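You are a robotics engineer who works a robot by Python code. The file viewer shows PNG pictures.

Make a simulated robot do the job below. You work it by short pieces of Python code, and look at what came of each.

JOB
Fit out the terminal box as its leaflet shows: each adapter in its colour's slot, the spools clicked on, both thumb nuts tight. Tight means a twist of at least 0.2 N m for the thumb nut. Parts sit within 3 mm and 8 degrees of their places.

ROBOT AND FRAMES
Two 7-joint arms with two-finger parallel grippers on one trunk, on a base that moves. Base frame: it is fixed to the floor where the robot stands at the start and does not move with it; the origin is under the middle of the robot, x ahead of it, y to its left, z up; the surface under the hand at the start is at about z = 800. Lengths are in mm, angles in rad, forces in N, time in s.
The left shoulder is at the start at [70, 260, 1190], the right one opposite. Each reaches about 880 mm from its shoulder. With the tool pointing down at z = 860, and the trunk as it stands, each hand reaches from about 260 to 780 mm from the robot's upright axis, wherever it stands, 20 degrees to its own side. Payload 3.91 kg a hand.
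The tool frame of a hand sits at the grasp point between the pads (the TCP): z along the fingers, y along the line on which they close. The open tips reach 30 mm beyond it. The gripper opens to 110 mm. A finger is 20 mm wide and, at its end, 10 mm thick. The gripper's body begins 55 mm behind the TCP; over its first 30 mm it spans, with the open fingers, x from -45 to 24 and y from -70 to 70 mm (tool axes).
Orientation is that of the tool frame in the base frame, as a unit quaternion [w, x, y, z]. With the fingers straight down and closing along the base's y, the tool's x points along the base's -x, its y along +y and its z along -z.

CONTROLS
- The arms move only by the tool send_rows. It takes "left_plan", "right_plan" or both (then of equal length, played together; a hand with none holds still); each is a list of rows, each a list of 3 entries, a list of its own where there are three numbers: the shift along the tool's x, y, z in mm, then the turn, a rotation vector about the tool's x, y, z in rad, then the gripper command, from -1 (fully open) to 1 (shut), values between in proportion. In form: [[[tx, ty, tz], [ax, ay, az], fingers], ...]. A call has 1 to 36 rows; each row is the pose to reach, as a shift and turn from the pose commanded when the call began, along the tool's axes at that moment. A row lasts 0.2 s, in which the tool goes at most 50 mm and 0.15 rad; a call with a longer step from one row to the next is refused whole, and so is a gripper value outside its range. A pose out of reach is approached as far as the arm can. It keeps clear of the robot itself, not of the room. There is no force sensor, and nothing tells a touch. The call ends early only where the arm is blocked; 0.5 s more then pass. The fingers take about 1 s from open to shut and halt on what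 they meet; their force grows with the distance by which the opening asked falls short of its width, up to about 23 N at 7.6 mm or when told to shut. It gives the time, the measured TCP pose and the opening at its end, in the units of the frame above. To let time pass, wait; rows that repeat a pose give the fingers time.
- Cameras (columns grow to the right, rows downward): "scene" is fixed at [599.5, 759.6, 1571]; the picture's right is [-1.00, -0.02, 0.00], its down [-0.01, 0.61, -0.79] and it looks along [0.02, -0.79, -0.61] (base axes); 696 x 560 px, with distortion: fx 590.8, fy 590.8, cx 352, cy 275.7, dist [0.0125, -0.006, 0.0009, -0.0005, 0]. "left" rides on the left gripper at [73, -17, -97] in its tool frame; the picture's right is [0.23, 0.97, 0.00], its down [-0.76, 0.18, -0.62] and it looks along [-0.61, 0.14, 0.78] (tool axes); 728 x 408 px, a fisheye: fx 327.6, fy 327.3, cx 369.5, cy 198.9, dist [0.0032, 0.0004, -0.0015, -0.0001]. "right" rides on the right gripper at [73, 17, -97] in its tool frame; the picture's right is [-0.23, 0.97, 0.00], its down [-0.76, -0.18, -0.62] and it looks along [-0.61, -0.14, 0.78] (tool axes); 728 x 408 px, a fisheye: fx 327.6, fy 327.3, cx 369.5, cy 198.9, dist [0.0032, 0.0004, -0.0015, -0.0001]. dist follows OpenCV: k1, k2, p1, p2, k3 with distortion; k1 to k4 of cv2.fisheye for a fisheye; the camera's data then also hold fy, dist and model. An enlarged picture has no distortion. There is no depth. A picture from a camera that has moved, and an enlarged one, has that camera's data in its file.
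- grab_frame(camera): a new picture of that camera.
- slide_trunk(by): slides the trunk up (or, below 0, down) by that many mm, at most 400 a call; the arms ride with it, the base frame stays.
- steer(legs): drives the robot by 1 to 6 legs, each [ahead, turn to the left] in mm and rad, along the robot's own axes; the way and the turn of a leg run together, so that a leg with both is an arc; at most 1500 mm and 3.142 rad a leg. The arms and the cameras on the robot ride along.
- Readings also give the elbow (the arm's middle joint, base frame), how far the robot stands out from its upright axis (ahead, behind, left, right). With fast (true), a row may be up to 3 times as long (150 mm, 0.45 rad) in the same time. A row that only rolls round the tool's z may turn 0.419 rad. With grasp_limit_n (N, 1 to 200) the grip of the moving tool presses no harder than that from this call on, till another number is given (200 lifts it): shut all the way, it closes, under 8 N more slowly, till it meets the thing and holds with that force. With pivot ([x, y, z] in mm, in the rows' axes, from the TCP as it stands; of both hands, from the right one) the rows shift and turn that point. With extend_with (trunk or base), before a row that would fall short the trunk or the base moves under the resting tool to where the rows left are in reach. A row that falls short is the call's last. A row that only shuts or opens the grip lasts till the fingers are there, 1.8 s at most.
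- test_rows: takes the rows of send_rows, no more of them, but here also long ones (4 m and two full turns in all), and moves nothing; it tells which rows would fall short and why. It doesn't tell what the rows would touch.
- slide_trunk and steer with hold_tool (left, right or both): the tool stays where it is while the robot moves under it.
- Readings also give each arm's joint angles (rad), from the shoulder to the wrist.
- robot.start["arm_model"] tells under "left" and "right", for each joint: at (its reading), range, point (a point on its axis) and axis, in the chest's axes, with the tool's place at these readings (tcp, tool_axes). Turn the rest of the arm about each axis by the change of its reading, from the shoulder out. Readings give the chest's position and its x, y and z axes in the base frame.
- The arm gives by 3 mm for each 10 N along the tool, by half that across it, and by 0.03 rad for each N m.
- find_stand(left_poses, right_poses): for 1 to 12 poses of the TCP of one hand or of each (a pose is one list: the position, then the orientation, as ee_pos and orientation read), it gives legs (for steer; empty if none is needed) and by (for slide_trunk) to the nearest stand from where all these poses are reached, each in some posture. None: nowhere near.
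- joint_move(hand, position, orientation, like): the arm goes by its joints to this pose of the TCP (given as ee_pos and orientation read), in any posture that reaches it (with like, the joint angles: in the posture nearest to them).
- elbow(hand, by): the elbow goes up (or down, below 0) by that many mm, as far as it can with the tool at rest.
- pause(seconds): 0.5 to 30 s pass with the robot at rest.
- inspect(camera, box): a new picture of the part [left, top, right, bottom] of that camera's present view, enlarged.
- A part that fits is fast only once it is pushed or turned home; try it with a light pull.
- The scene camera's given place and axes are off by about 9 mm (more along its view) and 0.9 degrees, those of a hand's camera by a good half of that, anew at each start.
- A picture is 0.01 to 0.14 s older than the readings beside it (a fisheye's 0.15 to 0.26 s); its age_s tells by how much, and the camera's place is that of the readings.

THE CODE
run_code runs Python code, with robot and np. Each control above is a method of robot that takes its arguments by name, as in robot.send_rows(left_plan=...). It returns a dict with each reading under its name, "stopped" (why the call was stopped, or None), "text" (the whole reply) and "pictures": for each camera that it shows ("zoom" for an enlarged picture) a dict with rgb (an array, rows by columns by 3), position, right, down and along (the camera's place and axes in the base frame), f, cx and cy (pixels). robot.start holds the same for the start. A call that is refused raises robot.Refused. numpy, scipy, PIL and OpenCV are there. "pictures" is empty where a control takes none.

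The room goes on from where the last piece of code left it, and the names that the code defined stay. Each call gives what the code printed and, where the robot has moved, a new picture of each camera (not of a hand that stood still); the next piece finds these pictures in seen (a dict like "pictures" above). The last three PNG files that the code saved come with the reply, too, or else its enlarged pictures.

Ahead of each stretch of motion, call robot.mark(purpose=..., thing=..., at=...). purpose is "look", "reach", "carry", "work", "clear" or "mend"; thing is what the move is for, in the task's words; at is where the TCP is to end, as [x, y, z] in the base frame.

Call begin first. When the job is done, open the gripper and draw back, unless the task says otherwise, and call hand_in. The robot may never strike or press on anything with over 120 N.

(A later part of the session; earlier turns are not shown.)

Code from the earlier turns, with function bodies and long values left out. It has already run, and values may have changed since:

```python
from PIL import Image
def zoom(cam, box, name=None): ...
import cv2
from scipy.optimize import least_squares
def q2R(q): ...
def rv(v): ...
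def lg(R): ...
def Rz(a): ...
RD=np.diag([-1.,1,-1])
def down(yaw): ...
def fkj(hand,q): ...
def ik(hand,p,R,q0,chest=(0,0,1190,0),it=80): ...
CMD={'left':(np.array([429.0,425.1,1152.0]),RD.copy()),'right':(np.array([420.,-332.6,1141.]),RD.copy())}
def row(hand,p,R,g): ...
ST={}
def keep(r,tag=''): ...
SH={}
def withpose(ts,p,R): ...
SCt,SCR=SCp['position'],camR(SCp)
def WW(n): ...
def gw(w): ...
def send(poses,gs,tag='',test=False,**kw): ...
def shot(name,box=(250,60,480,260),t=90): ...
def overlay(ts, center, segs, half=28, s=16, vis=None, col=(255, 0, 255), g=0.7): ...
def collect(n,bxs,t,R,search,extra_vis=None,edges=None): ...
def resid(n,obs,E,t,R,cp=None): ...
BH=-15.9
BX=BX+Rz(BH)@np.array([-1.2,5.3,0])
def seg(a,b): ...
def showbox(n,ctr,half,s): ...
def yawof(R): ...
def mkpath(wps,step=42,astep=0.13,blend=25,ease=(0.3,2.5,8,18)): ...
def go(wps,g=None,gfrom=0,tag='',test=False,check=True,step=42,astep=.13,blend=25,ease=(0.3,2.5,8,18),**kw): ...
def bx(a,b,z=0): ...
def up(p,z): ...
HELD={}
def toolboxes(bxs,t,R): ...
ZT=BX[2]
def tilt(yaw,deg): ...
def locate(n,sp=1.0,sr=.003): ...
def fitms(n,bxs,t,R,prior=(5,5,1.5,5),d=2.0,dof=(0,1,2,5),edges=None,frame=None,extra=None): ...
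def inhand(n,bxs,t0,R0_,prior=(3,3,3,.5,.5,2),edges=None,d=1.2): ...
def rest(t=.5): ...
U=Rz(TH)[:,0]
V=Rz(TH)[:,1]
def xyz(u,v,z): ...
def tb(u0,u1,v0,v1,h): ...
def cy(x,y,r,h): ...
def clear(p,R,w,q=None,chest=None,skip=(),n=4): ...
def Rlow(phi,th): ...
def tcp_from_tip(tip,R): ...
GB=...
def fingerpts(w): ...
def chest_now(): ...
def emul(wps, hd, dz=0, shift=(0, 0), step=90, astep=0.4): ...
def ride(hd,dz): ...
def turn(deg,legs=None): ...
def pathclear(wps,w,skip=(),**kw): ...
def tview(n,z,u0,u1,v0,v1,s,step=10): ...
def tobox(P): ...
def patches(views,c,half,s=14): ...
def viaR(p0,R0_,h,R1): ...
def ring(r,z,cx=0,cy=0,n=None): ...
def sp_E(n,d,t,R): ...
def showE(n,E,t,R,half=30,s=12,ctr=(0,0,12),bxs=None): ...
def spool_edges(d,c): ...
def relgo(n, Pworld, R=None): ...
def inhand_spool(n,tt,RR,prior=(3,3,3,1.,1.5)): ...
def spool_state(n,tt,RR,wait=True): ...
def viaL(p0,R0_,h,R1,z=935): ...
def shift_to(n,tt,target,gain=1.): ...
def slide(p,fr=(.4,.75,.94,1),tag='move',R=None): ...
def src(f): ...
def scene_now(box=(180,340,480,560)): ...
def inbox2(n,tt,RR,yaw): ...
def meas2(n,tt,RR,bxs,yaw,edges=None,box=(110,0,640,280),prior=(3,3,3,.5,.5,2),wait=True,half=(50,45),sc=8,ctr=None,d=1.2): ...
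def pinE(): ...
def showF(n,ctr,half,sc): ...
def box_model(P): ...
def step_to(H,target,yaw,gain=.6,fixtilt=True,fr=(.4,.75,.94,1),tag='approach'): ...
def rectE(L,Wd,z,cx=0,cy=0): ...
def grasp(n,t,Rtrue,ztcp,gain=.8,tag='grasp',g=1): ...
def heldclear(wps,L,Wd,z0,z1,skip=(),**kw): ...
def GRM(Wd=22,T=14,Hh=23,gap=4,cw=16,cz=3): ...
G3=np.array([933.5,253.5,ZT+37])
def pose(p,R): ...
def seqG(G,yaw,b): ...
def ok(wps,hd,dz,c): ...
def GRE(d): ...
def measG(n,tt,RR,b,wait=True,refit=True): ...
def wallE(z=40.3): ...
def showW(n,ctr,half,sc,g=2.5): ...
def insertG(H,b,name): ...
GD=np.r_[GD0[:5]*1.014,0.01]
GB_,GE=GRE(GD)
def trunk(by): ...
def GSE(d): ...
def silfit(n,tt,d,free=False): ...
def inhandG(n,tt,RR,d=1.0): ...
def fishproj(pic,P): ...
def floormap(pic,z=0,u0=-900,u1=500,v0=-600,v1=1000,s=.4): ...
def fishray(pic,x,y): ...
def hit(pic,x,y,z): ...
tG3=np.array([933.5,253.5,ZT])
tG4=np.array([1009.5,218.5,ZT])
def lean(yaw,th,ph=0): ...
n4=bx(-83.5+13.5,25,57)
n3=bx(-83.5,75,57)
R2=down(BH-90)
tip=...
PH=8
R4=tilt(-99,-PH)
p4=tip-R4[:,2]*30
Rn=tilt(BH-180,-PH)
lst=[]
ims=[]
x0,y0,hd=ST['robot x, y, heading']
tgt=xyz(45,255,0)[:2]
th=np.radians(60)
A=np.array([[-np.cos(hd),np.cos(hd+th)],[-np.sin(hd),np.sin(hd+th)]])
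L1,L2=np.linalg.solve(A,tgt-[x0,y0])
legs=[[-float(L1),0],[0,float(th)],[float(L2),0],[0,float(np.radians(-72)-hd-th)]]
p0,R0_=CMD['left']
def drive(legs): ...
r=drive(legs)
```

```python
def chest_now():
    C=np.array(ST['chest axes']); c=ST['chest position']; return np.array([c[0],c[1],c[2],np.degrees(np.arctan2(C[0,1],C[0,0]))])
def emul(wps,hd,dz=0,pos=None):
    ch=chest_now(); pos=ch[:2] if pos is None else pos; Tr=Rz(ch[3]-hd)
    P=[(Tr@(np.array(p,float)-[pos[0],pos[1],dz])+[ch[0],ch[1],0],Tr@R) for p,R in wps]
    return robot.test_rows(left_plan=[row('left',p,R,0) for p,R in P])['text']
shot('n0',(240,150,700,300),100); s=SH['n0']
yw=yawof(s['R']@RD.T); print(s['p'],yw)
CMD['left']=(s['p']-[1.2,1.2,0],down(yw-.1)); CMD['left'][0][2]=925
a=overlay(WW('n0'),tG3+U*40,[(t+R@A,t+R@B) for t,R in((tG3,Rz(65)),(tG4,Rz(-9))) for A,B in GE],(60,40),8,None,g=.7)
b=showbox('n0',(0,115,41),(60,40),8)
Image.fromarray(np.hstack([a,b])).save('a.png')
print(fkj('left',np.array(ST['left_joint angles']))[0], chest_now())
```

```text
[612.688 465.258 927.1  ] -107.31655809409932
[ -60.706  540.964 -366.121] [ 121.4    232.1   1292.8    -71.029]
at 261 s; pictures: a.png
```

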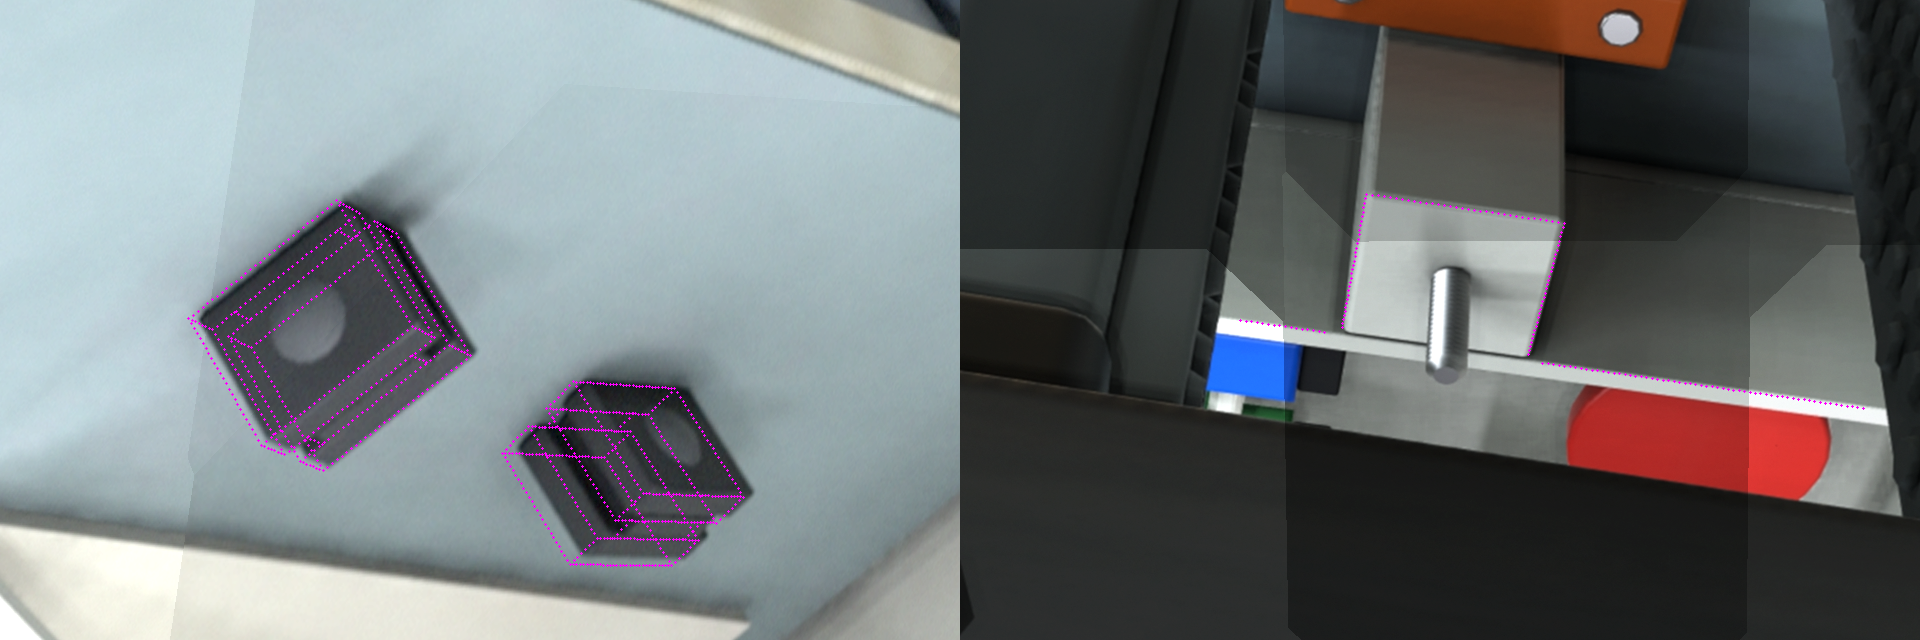

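```python
PH=12; R4=tilt(-99,-PH); xh=down(-99)[:,0]
tip=tG4+[0,0,11.8]+xh*1.5; p4=tip-R4[:,2]*30; h=p4+[0,0,20]+xh*2.0
print(p4,clear(p4,R4,36),clear(h,R4,36))
p0,R0_=CMD['left']
wps=[(np.r_[xyz(760,590,0)[:2],925],tilt(-102,-6)),(h+[0,0,50]+V*25-U*25,R4),(h+[0,0,45],R4)]
go(wps,test=True,blend=30,step=45); pathclear(wps,36,blend=30,step=45)
for e in(0,10,20): print(e,emul([(p-[0,0,45],R) for p,R in wps]+[(p4+U*e,R4)],chest_now()[3],-45))
q=np.array(ST['left_joint angles']); ch=chest_now()
for p,R,_ in mkpath(wps): q,e=ik('left',p,R,q,ch)
ch2=ch-[0,0,45,0]; print(clear(h,R4,36,q,ch2)); q,e=ik('left',p4,R4,q,ch2); print(q,e,clear(p4,R4,36,q,ch2))
```

```text
[1010.71   226.142  843.589] [('table', 9.7), ('leaf1', 11.7), ('foot1', 25.3), ('wall', 54.6)] [('leaf1', 10.9), ('table', 29.7), ('foot1', 39.4), ('wall', 54.8)]
15 rows: every row is in reach
15 rows; least clearances [('leaf1', 13.8), ('wall', 54.8), ('table', 74.7), ('studL', 85.9), ('lid', 94.1)] end q [ 1.111  1.278 -1.915  0.366 -0.971  0.849  0.441]
0 every row is in reach
10 every row is in reach
20 every row is in reach
[('leaf1', 10.9), ('table', 29.7), ('foot1', 39.4), ('wall', 54.8)]
[ 1.024  1.247 -1.903  0.342 -0.875  0.89   0.516] 0.01240559643397591 [('table', 9.7), ('leaf1', 11.7), ('foot1', 25.3), ('wall', 54.6)]
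at 261 s; pictures: scene
```

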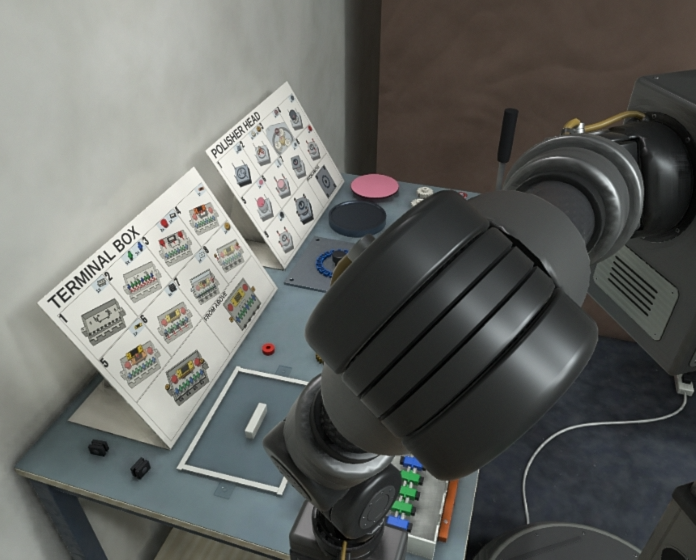

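```python
robot.mark(purpose='reach',thing='third grommet (beside the leaflet)',at=h.tolist())
go(wps,tag='to grommet 4',blend=30,step=45,ease=(2,8,18))
trunk(-45)
rest(); shot('sG4',(290,60,460,220),80)
t,R,q=fitms('sG4',GB_,tG4,Rz(-9),(4,4,2,4),3,edges=GE); print(t,yawof(R),q,SH['sG4']['p'])
Image.fromarray(showE('sG4',GE,t,R,22,22,(0,0,11),GB_)).save('a.png')
```

```text
to grommet 4 t 263.8 cmd [1011.023  228.117  908.589] err [2.877 3.983 2.411] [ 2. -2.  4.] w 35.9 q [1.14, 1.283, -1.972, 0.374, -0.948, 0.871, 0.466] chest 1290.5
trunk 1290.5 -> 1251.0 err [2.177 3.083 2.711] 265.0
[1010.872  218.404  803.726] -9.75359561876498 (152, np.float64(0.61), [np.float64(0.6)]) [1012.898  231.201  866.439]
at 266 s; pictures: scene, right, left, a.png
```

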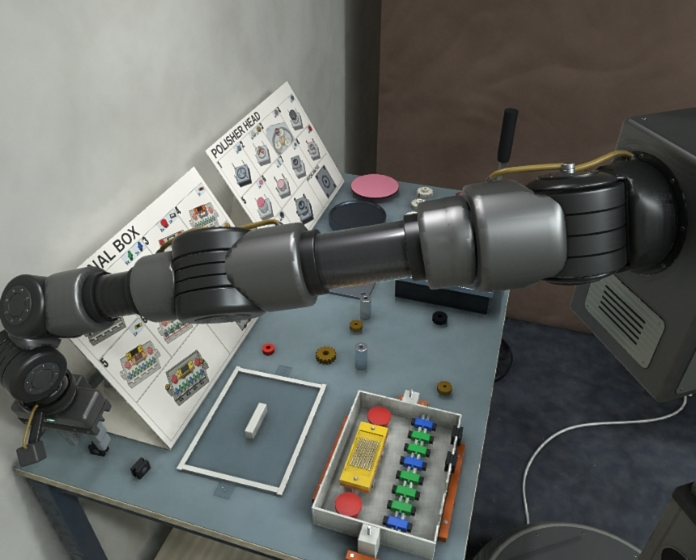

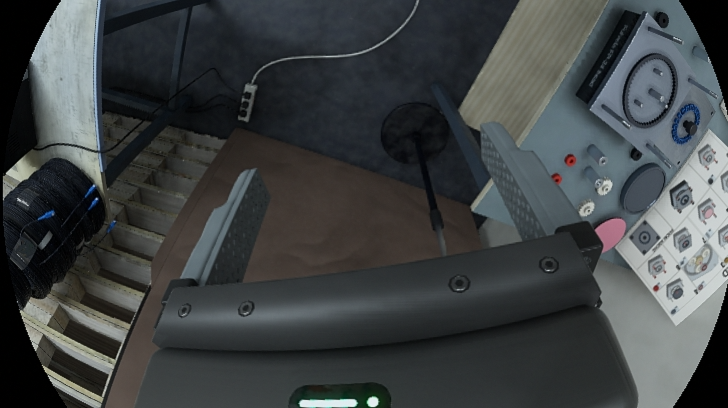

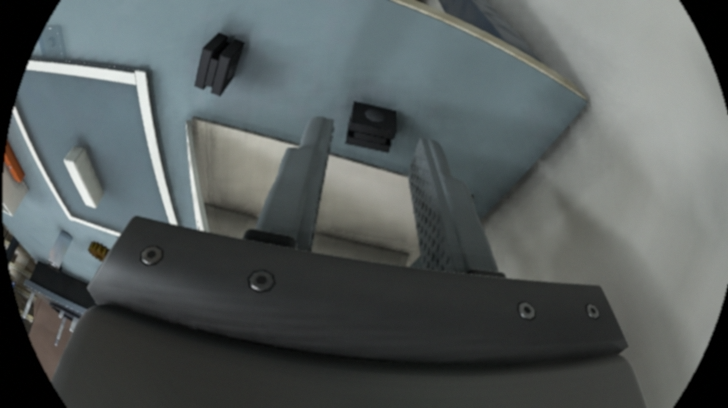

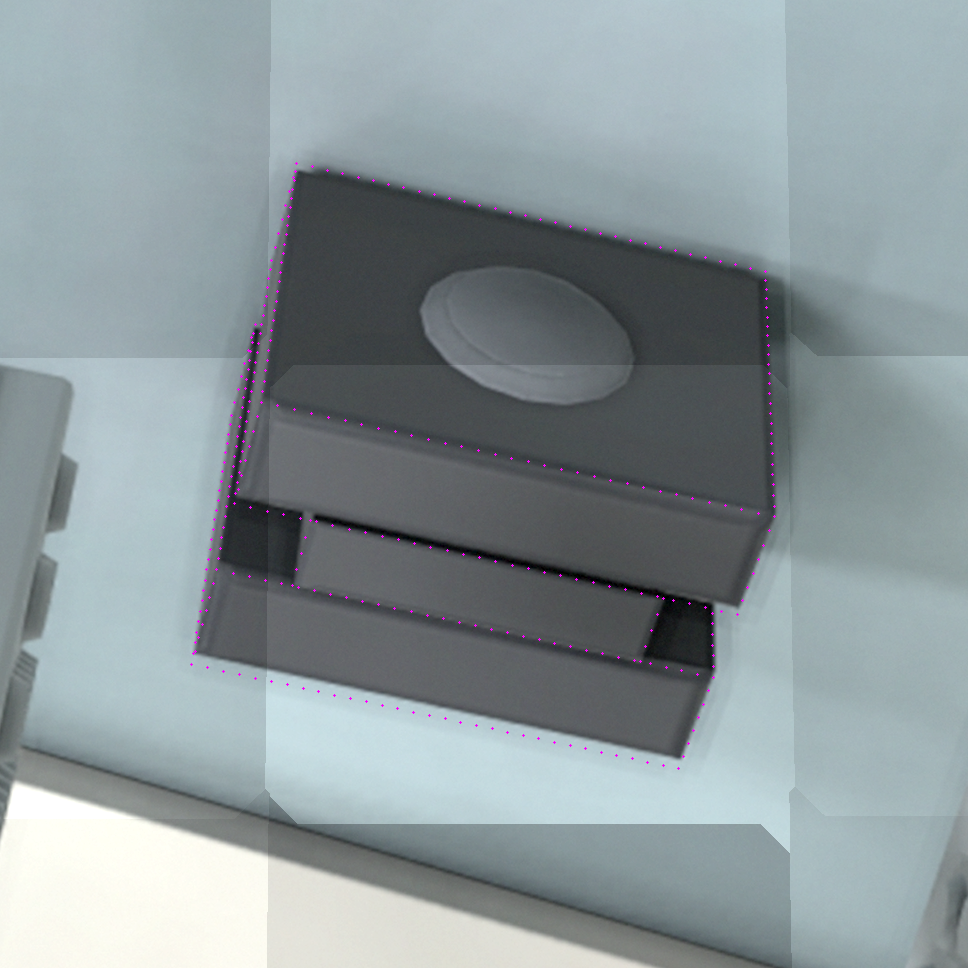

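```python
SH['sG4b']=dict(SH['sG4']); SH['sG4b']['tiles']=[zoom('left',[180,25,260,105])]
def fitdims(views,PS,GD,fix,srchs=(.8,.5,.4),zprior=.1):
    for srch in srchs:
        B,E=GRE(GD); OBS=[collect(n,B,t,R,srch,edges=E) for n,(t,R) in zip(views,PS)]
        def f(x):
            _,E_=GRE(np.r_[x[:5],0.01]); out=[(x[:5]-GD[:5])*.05,[(x[i]-v)*30 for i,v in fix.items()]]
            for i,(n,(t,R)) in enumerate(zip(views,PS)):
                v=x[5+4*i:9+4*i]; out.append(resid(n,OBS[i],E_,t+v[:3],Rz(v[3])@R)); out.append([(t[2]+v[2]-ZT)*zprior])
            return np.concatenate(out)
        x=least_squares(f,np.r_[GD[:5],np.zeros(4*len(views))],loss='soft_l1',f_scale=.1).x; GD=np.r_[x[:5],0.01]
        PS=[(t+x[5+4*i:8+4*i],Rz(x[8+4*i])@R) for i,(t,R) in enumerate(PS)]
    print(GD); [print(n,t,round(yawof(R),1)) for n,(t,R) in zip(views,PS)]; return GD,PS
t3,R3,q=fitms('sG4b',GB_,tG3,Rz(65),(4,4,2,4),3,edges=GE); print(t3,yawof(R3),q)
vs=['sG4','sG4b','sG2','sB2','sB3']
PS_=[(t,R),(t3,R3),(np.array([290.413,-577.725,802.974]),Rz(-5.98)),(np.array([290.456,-578.671,802.276]),Rz(-6.1)),(np.array([290.311,-578.772,802.536]),Rz(-6))]
GDn,PS_=fitdims(vs,PS_,GD,{1:15.0})
Bn,En=GRE(GDn)
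ims=[showE(n,En,t_,R_,17,18,(0,0,10),Bn) for n,(t_,R_) in list(zip(vs,PS_))[:3]]
Image.fromarray(np.hstack(ims)).save('a.png')
```

```text
[934.105 251.427 801.633] 64.79621781421095 (156, np.float64(0.57), [np.float64(0.37)])
[23.075 14.999 18.905  3.786 16.095  0.01 ]
sG4 [1010.951  216.505  800.886] -9.8
sG4b [933.799 251.116 800.956] 64.5
sG2 [ 290.086 -577.732  802.332] -5.9
sB2 [ 289.3   -579.613  800.369] -6.0
sB3 [ 289.391 -579.438  801.313] -5.9
at 266 s; pictures: a.png
```

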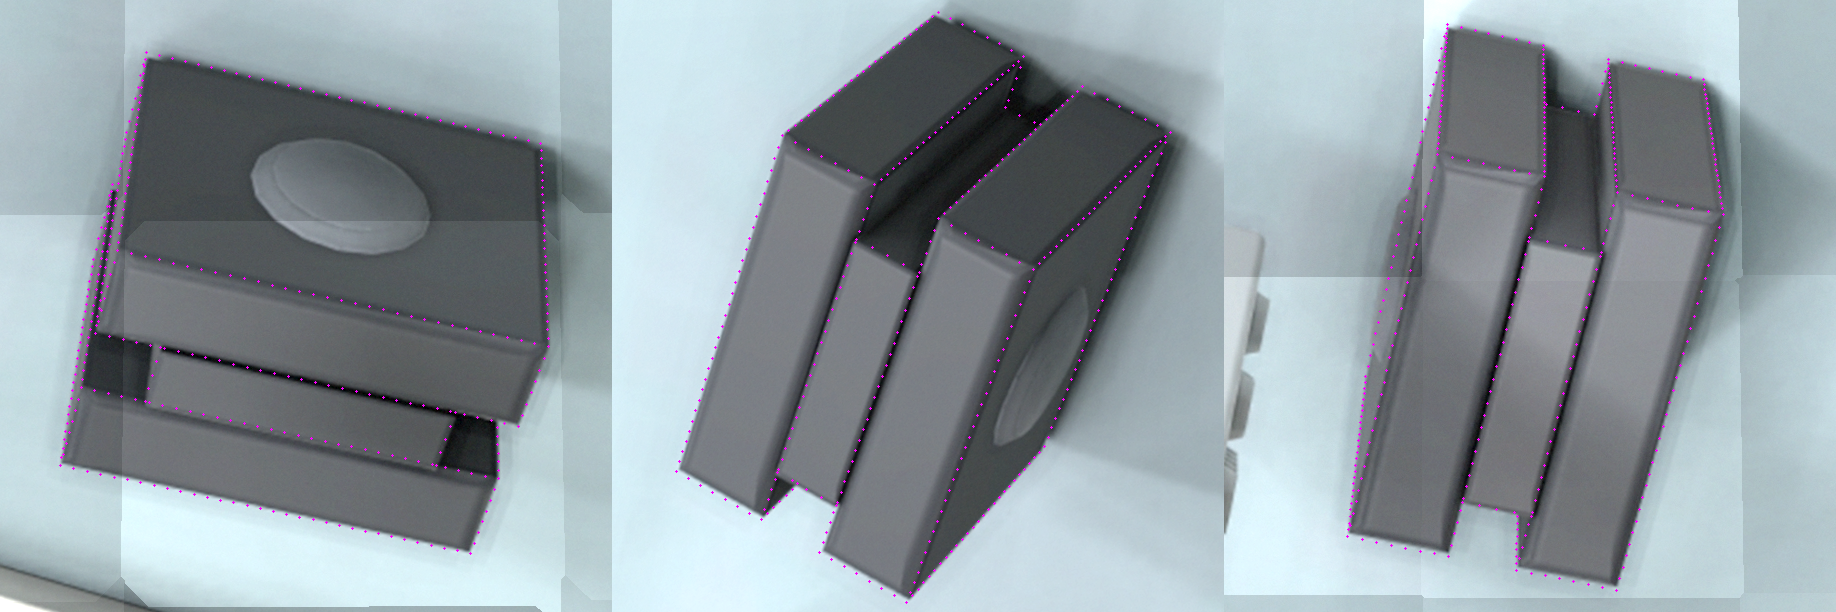

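```python
tg=np.array([1010.9,217.4,802.2]); R4=tilt(-99.8,-PH)
tip=tg+[0,0,11.3]+xh*1.0; p4=tip-R4[:,2]*30
robot.mark(purpose='reach',thing='third grommet (beside the leaflet)',at=p4.tolist())
grasp('sG4',p4,R4,0,.9,'grasp grommet')
rest(); shot('gG4',(310,70,440,220),70)
RG4=R4.T@Rz(-9.8); t0=R4.T@(tg-p4)
tt,RR=inhand('gG4',GB_,t0,RG4,prior=(3,3,3,.3,.3,.5),d=2,edges=GE); print(t0)
s=SH['gG4']; Image.fromarray(showE('gG4',GE,s['p']+s['R']@tt,s['R']@RR,21,24,(0,0,10),GB_)).save('a.png')
```

```text
shift [ -0.78   -6.667 -23.595] [-0.179  0.104 -0.949]
grasp grommet t 267.2 cmd [1010.321  222.117  839.994] err [2.579 2.683 3.506] [ 6. -2.  1.] w 22.4 q [1.026, 1.234, -1.963, 0.332, -0.817, 0.93, 0.559] chest 1251.0
inhand gG4 [-0.033 -0.28  43.378] [ 0.08  -0.143 -0.127] (83, np.float64(0.55), [np.float64(0.5)])
[ 1.371  0.014 41.261]
at 268 s; pictures: scene, left, a.png
```

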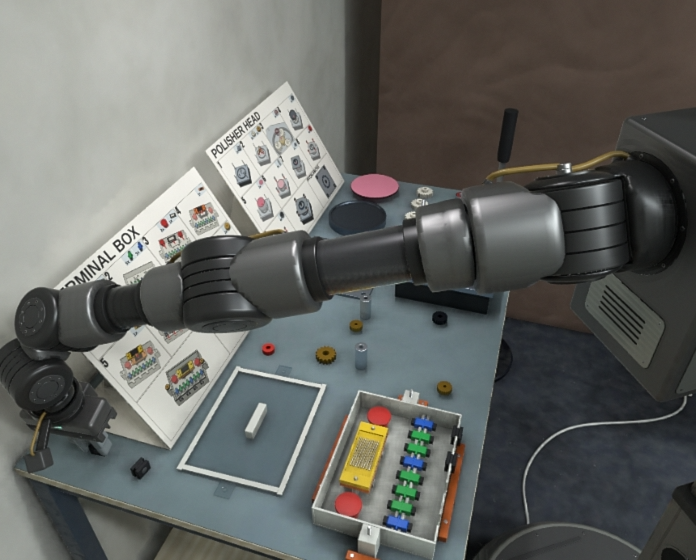

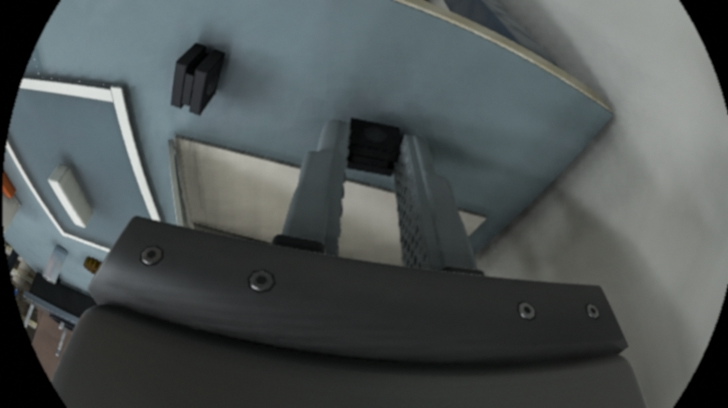

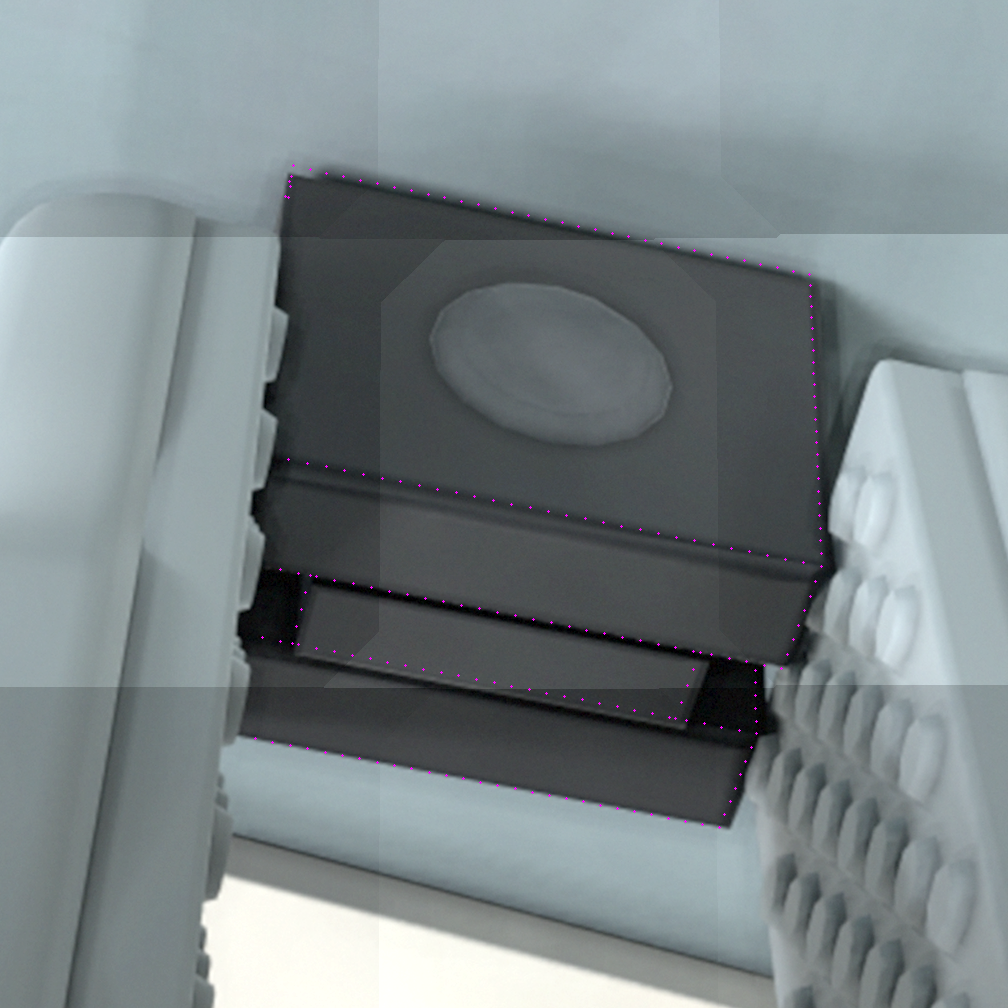

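```python
robot.mark(purpose='carry',thing='third grommet',at=(bx(-77,25,88)).tolist())
trunk(130)
GDb=np.array([23.0,15.0,18.9,3.8,16.0,0.01]); GBb,GEb=GRE(GDb)
rest(); shot('gG4b',(310,70,440,220),70); s=SH['gG4b']
def silE2(d):
    Wd,T,Hh,gap,cw,_=d; sy=np.sign((RG4.T@[1,0,0])[1])
    E=[seg([-Wd/2,sy*T/2,0],[Wd/2,sy*T/2,0]),seg([-Wd/2,-sy*T/2,Hh],[Wd/2,-sy*T/2,Hh])]
    for sx in(1,-1): E+=[seg([sx*Wd/2,sy*T/2,0],[sx*Wd/2,sy*T/2,Hh]),seg([sx*Wd/2,-sy*T/2,Hh],[sx*Wd/2,-sy*gap/2,Hh]),seg([sx*cw/2,-gap/2,Hh],[sx*cw/2,gap/2,Hh])]
    return E
def silfit2(n,tt,RR,d,rot=True,sig=3.):
    s=SH[n]; B=GRM(*d); tt=np.array(tt,float); a=0.
    for srch in(.9,.5,.4):
        E=silE2(d); obs=collect(n,B,s['p']+s['R']@tt,s['R']@rv([0,np.radians(a),0])@RR,srch,edges=E)
        f=lambda x:np.r_[resid(n,obs,E,s['p']+s['R']@x[:3],s['R']@rv([0,np.radians(x[3]),0])@RR),x[3]/sig*.1]
        r=least_squares(f,np.r_[tt,a],loss='soft_l1',f_scale=.08); tt=r.x[:3]; a=r.x[3]
    print(n,tt,'rot',round(a,2),'rms',np.sqrt(np.mean(r.fun**2)).round(3),len(r.fun)); return tt,rv([0,np.radians(a),0])@RR
for n in('gG4','gG4b'):
    silfit2(n,tt,RG4,GDb,sig=.001); t2,R2_=silfit2(n,tt,RG4,GDb)
Image.fromarray(showE('gG4b',GEb,s['p']+s['R']@t2,s['R']@R2_,21,24,(0,0,10),GBb)).save('a.png')
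# the same outline test on the standing grommet, for comparison
s0=SH['sG4']; silfit2('sG4',s0['R'].T@(tg-s0['p']),s0['R'].T@Rz(-9.8),GDb);
```

```text
trunk 1251.0 -> 1376.1 err [1.979 3.283 2.506] 269.9
gG4 [-0.267 -0.172 43.919] rot -0.0 rms 0.092 56
gG4 [-0.095 -0.28  43.135] rot -1.99 rms 0.107 59
gG4b [-1.314  0.481 45.54 ] rot -0.0 rms 0.067 48
gG4b [-0.751 -0.02  43.588] rot -3.87 rms 0.084 59
sG4 [-0.953  0.143 66.653] rot -1.37 rms 0.084 73
at 270 s; pictures: scene, right, left, a.png
```

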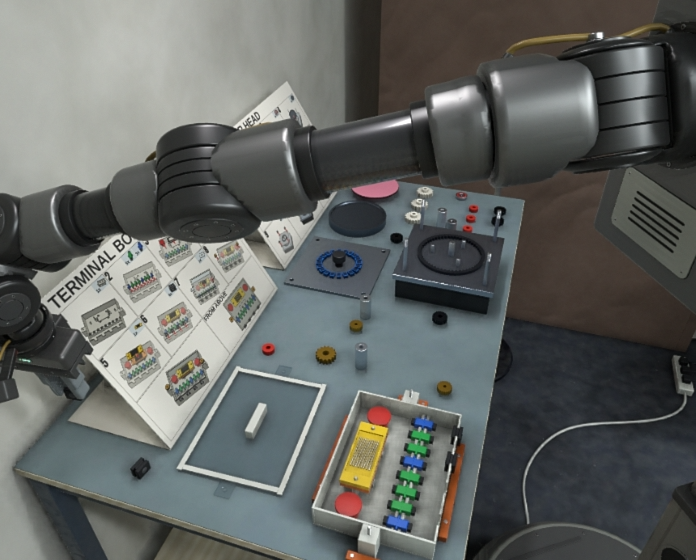

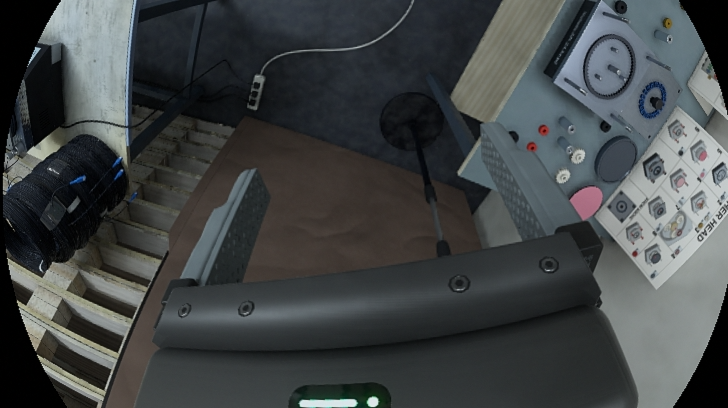

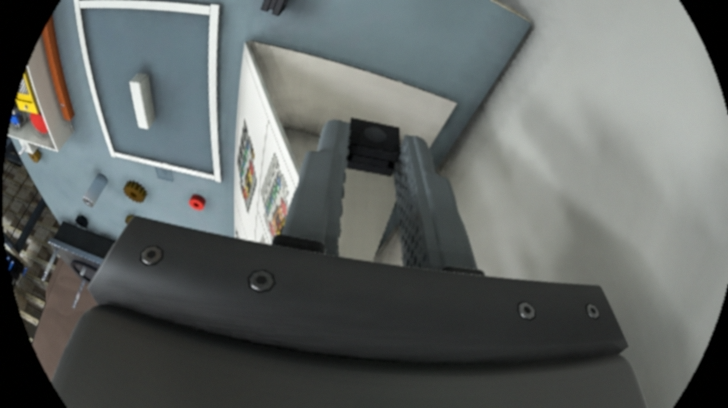

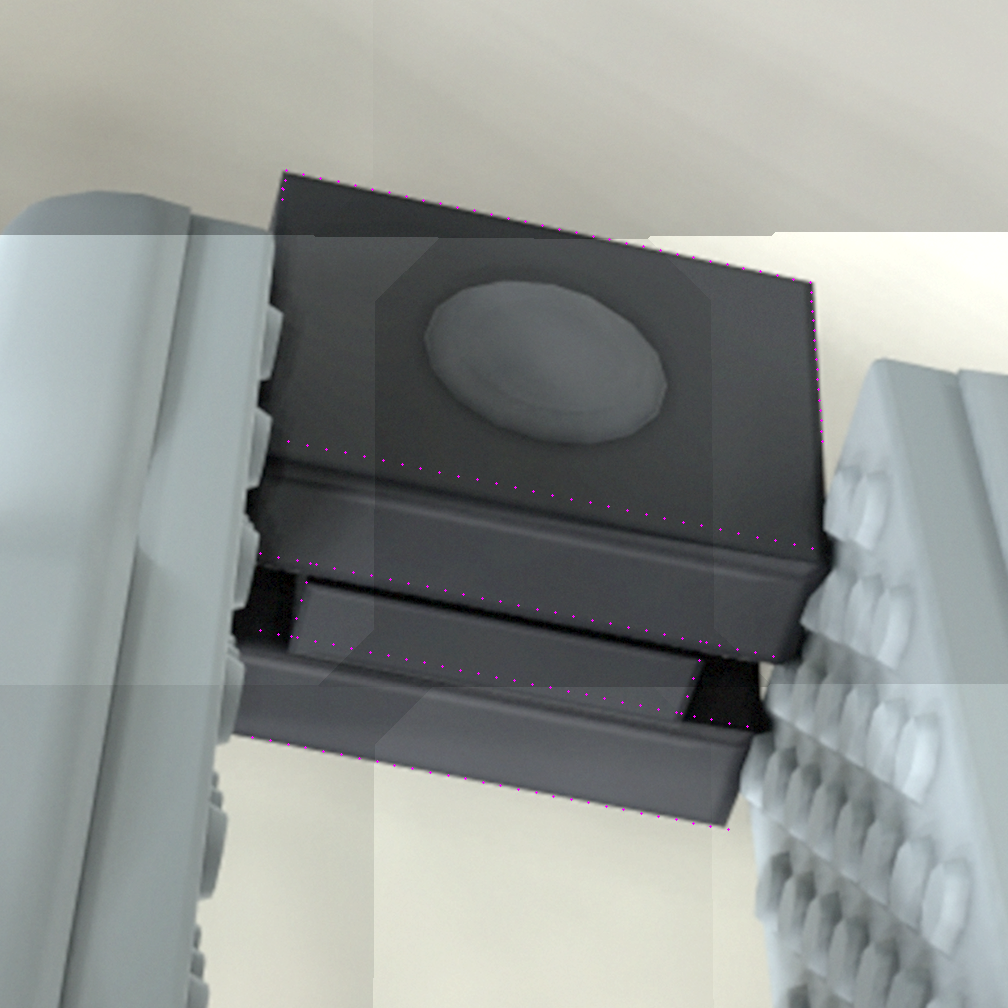

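```python
tt=np.array([0.3,-.2,42.8]); RR=RG4
p0,R0_=CMD['left']; R1=tilt(BH-180,-PH); print(yawof(R1@RR)-BH)
h=bx(-83.5,25,47)-R1@tt-[1.5,2,1.5]
wps=[(np.r_[xyz(800,540,0)[:2],965],tilt(-115,-PH)),(np.r_[xyz(560,500,0)[:2],940],tilt(-170,-PH)),(up(h,920)+U*15+V*10,R1),(h,R1)]
go(wps,test=True,blend=30,step=45); pathclear(wps,23,blend=30,step=45); heldclear(wps,15,23,24,44,blend=30)
print(robot.test_rows(left_plan=[row('left',p,R,1) for p,R in wps+[(h-[0,0,22],R1)]])['text'])
```

```text
-90.00000000000001
19 rows: every row is in reach
19 rows; least clearances [('box', 15.0), ('leaf1', 29.9), ('studL', 43.1), ('table', 56.0), ('wall', 72.8)] end q [ 0.222  1.395 -1.646  2.341 -0.356 -0.732 -0.312]
held [('box', 1.8), ('leaf1', 24.5), ('studL', 39.5), ('lid', 91.8), ('wall', 102.0), ('foot1', 124.5)]
every row is in reach
at 270 s; pictures: scene
```

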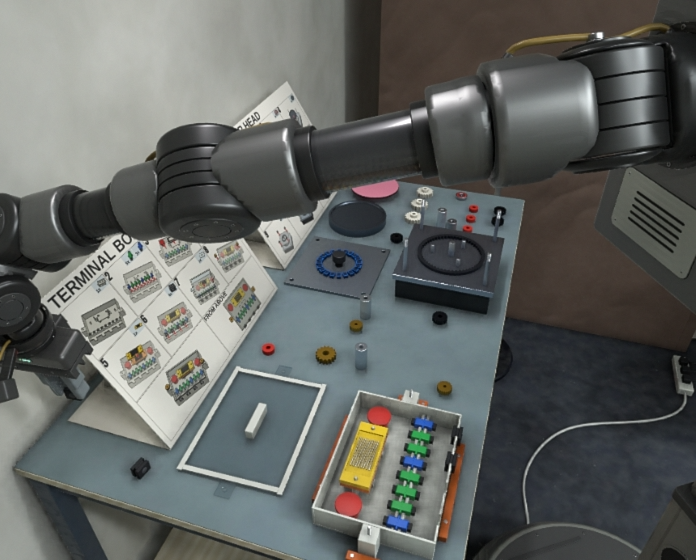

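```python
h=h+[0,0,1]; wps[-1]=(h,R1)
go(wps,tag='to notch',blend=30,step=45)
def measG4(n,tt,RR,b=25,wait=True):
    if wait: rest()
    shot(n,(60,0,680,280),100); HELD[n]=toolboxes(GBb,tt,RR)
    locate(n,sp=1.5); p,w=inbox2(n,tt,RR,90); print('in box',p,'deg',w)
    s=SH[n]; t=s['p']+s['R']@tt; R=s['R']@RR
    Image.fromarray(np.hstack([showE(n,GEb,t,R,(26,26),16,(0,0,6),GBb),showW(n,(-83.5,b,42),(32,26),16,1.)])).save('a.png')
    return n,tt,RR
H=measG4('pG8',tt,RR)
zoom('scene',[415,455,485,525],'b.png');
```

```text
to notch t 274.5 cmd [490.024 288.445 890.872] err [2.376 2.855 3.228] [ 2. -2.  6.] w 22.4 q [0.349, 1.414, -1.799, 2.349, -0.314, -0.721, -0.323] chest 1374.4
locate pG8 vs reading [-1.026  1.248  0.092] [-0.494  1.578 -3.08 ] vs cmd [1.287 4.429 3.441] [1.023 0.117 2.311] n 230 score 0.67 [np.float64(0.59)]
in box [-84.379  27.301  49.945] deg [0.055 0.022 0.132]
at 275 s; pictures: scene, left, a.png, b.png
```

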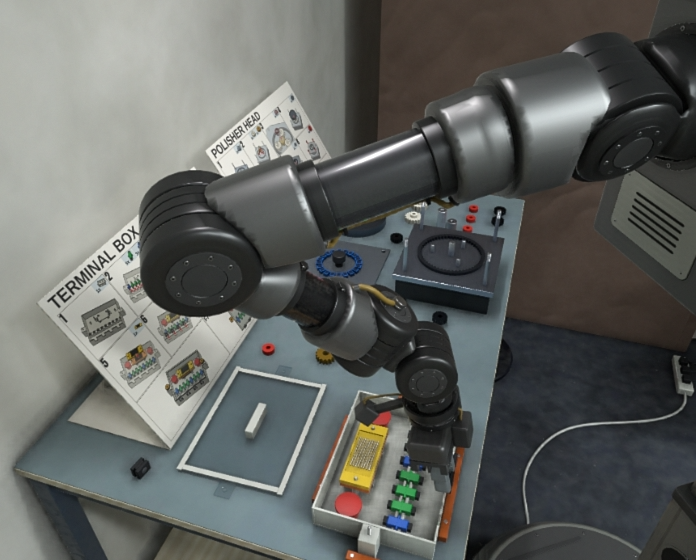

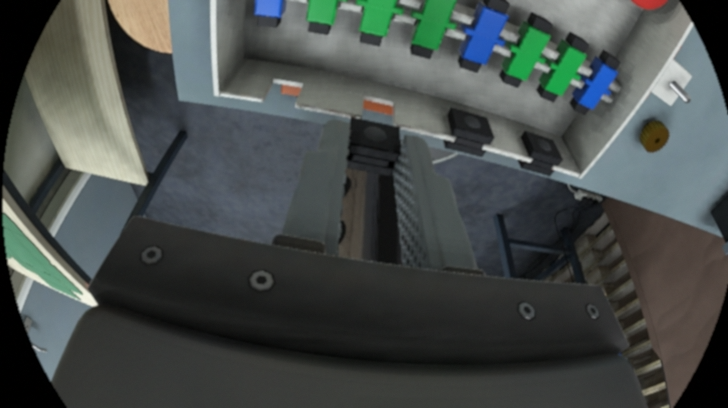

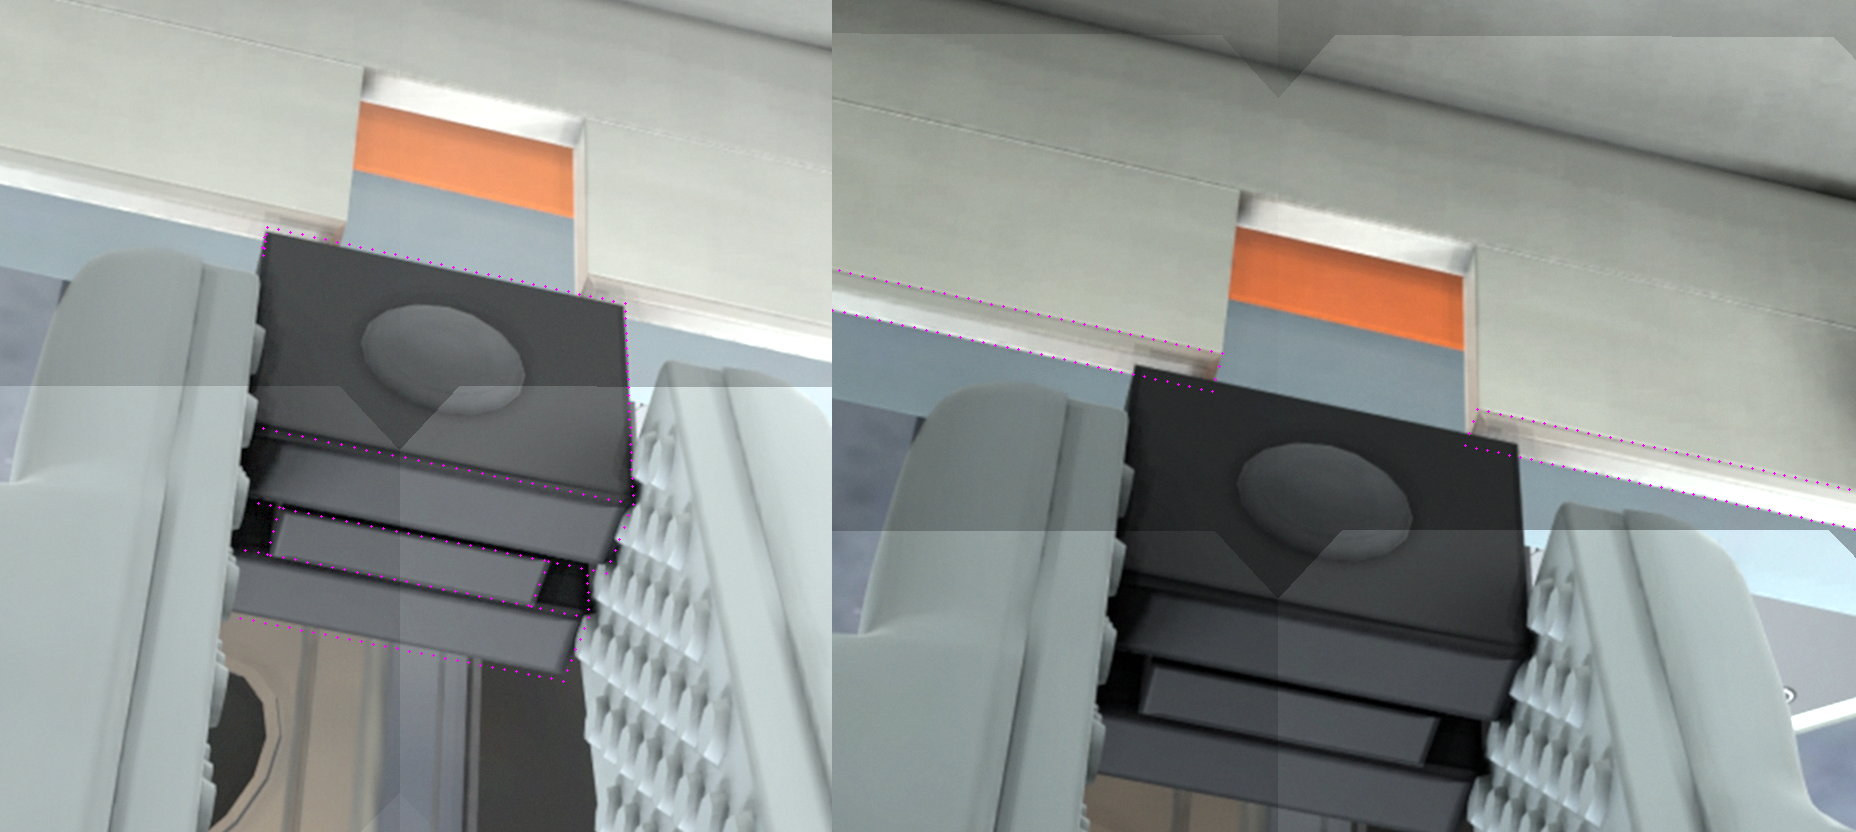

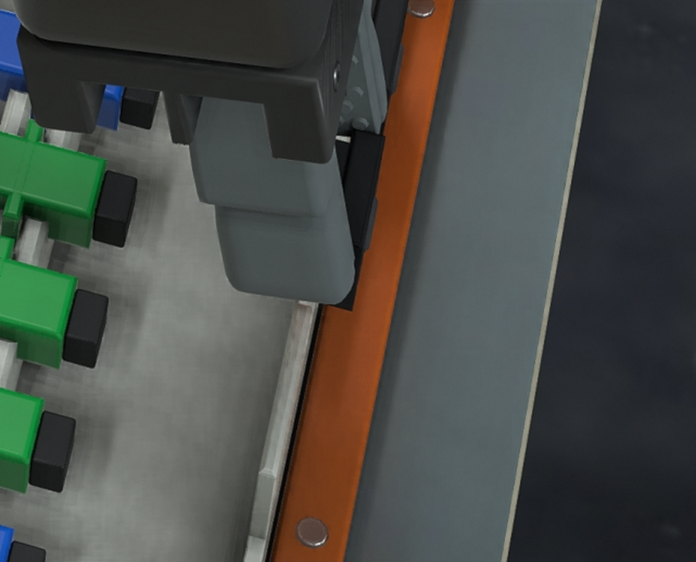

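```python
s=SH['pG8']; t=s['p']+s['R']@tt; R=s['R']@RR
SN=withpose([zoom('scene',[425,465,470,510]),zoom('scene',[425,480,470,525])],SCt,SCR); Rb=Rz(BH)
segs=[(t+R@a,t+R@b) for a,b in GEb]+[(BX+Rb@a,BX+Rb@b) for a,b in wallE()]
a=overlay(SN,t+[0,0,4],segs,(18,30),18,None,g=.6)
ims=[showE('pG8',GEb,bx(-83.5,b,21),Rz(BH+90),(20,15),18,(0,0,10),GBb) for b in(-25,-75)]
Image.fromarray(np.hstack([a,np.vstack(ims)])).save('a.png')
```

```text
at 275 s; pictures: a.png
```

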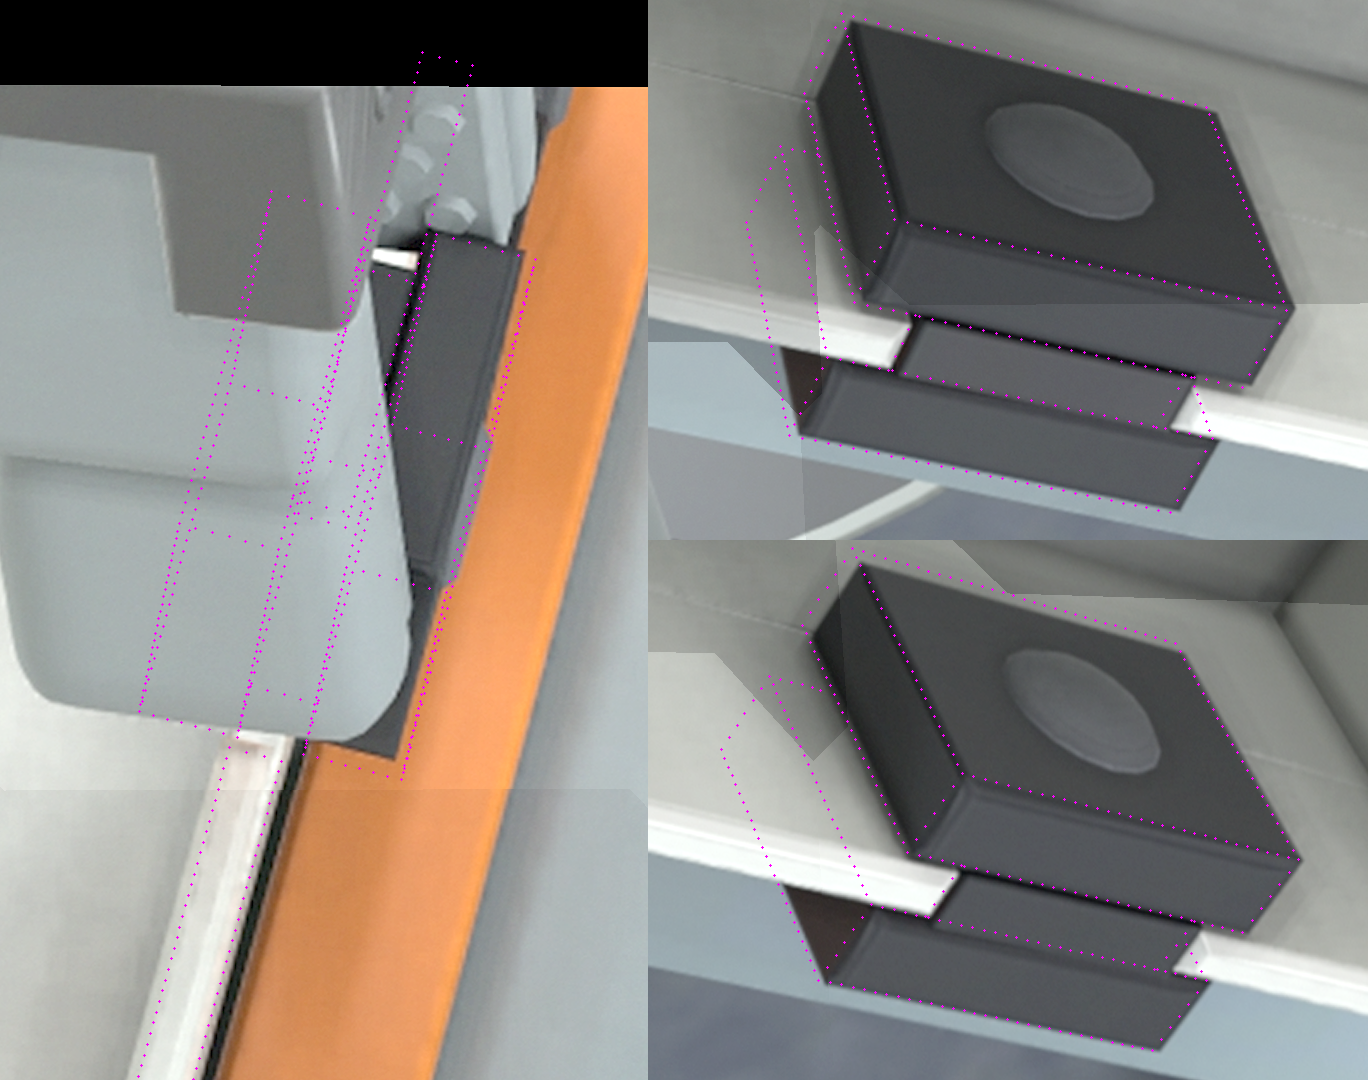

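```python
robot.mark(purpose='carry',thing='third grommet',at=(bx(-77,25,85)).tolist())
step_to(H,(-83.5,25,42.5),90,.8,fixtilt=False,fr=(.45,.85,1))
H=measG4('pG9',H[1],H[2])
def sceneG(n,tt,RR,boxes,name='b.png'):
    s=SH[n]; t=s['p']+s['R']@tt; R=s['R']@RR
    SN=withpose([zoom('scene',b) for b in boxes],SCt,SCR); Rb=Rz(BH)
    segs=[(t+R@a,t+R@b) for a,b in GEb]+[(BX+Rb@a,BX+Rb@b) for a,b in wallE()]
    Image.fromarray(overlay(SN,t+[0,0,4],segs,(18,26),18,None,g=.6)).save(name)
sceneG(*H,[[425,465,470,510],[425,480,470,525]])
```

```text
move [ 0.218 -2.472 -7.445] [-0.    -0.    -0.132]
approach t 275.9 cmd [490.198 286.467 883.427] err [3.202 1.533 1.673] [ 2. -2.  8.] w 22.4 q [0.349, 1.395, -1.796, 2.325, -0.316, -0.714, -0.318] chest 1374.4
locate pG9 vs reading [-1.313  0.659  0.761] [-0.493  1.634 -3.073] vs cmd [1.502 3.681 3.185] [1.288 0.771 4.565] n 212 score 0.68 [np.float64(0.59)]
in box [-83.296  24.786  42.25 ] deg [0.059 0.063 0.129]
at 276 s; pictures: scene, left, a.png, b.png
```

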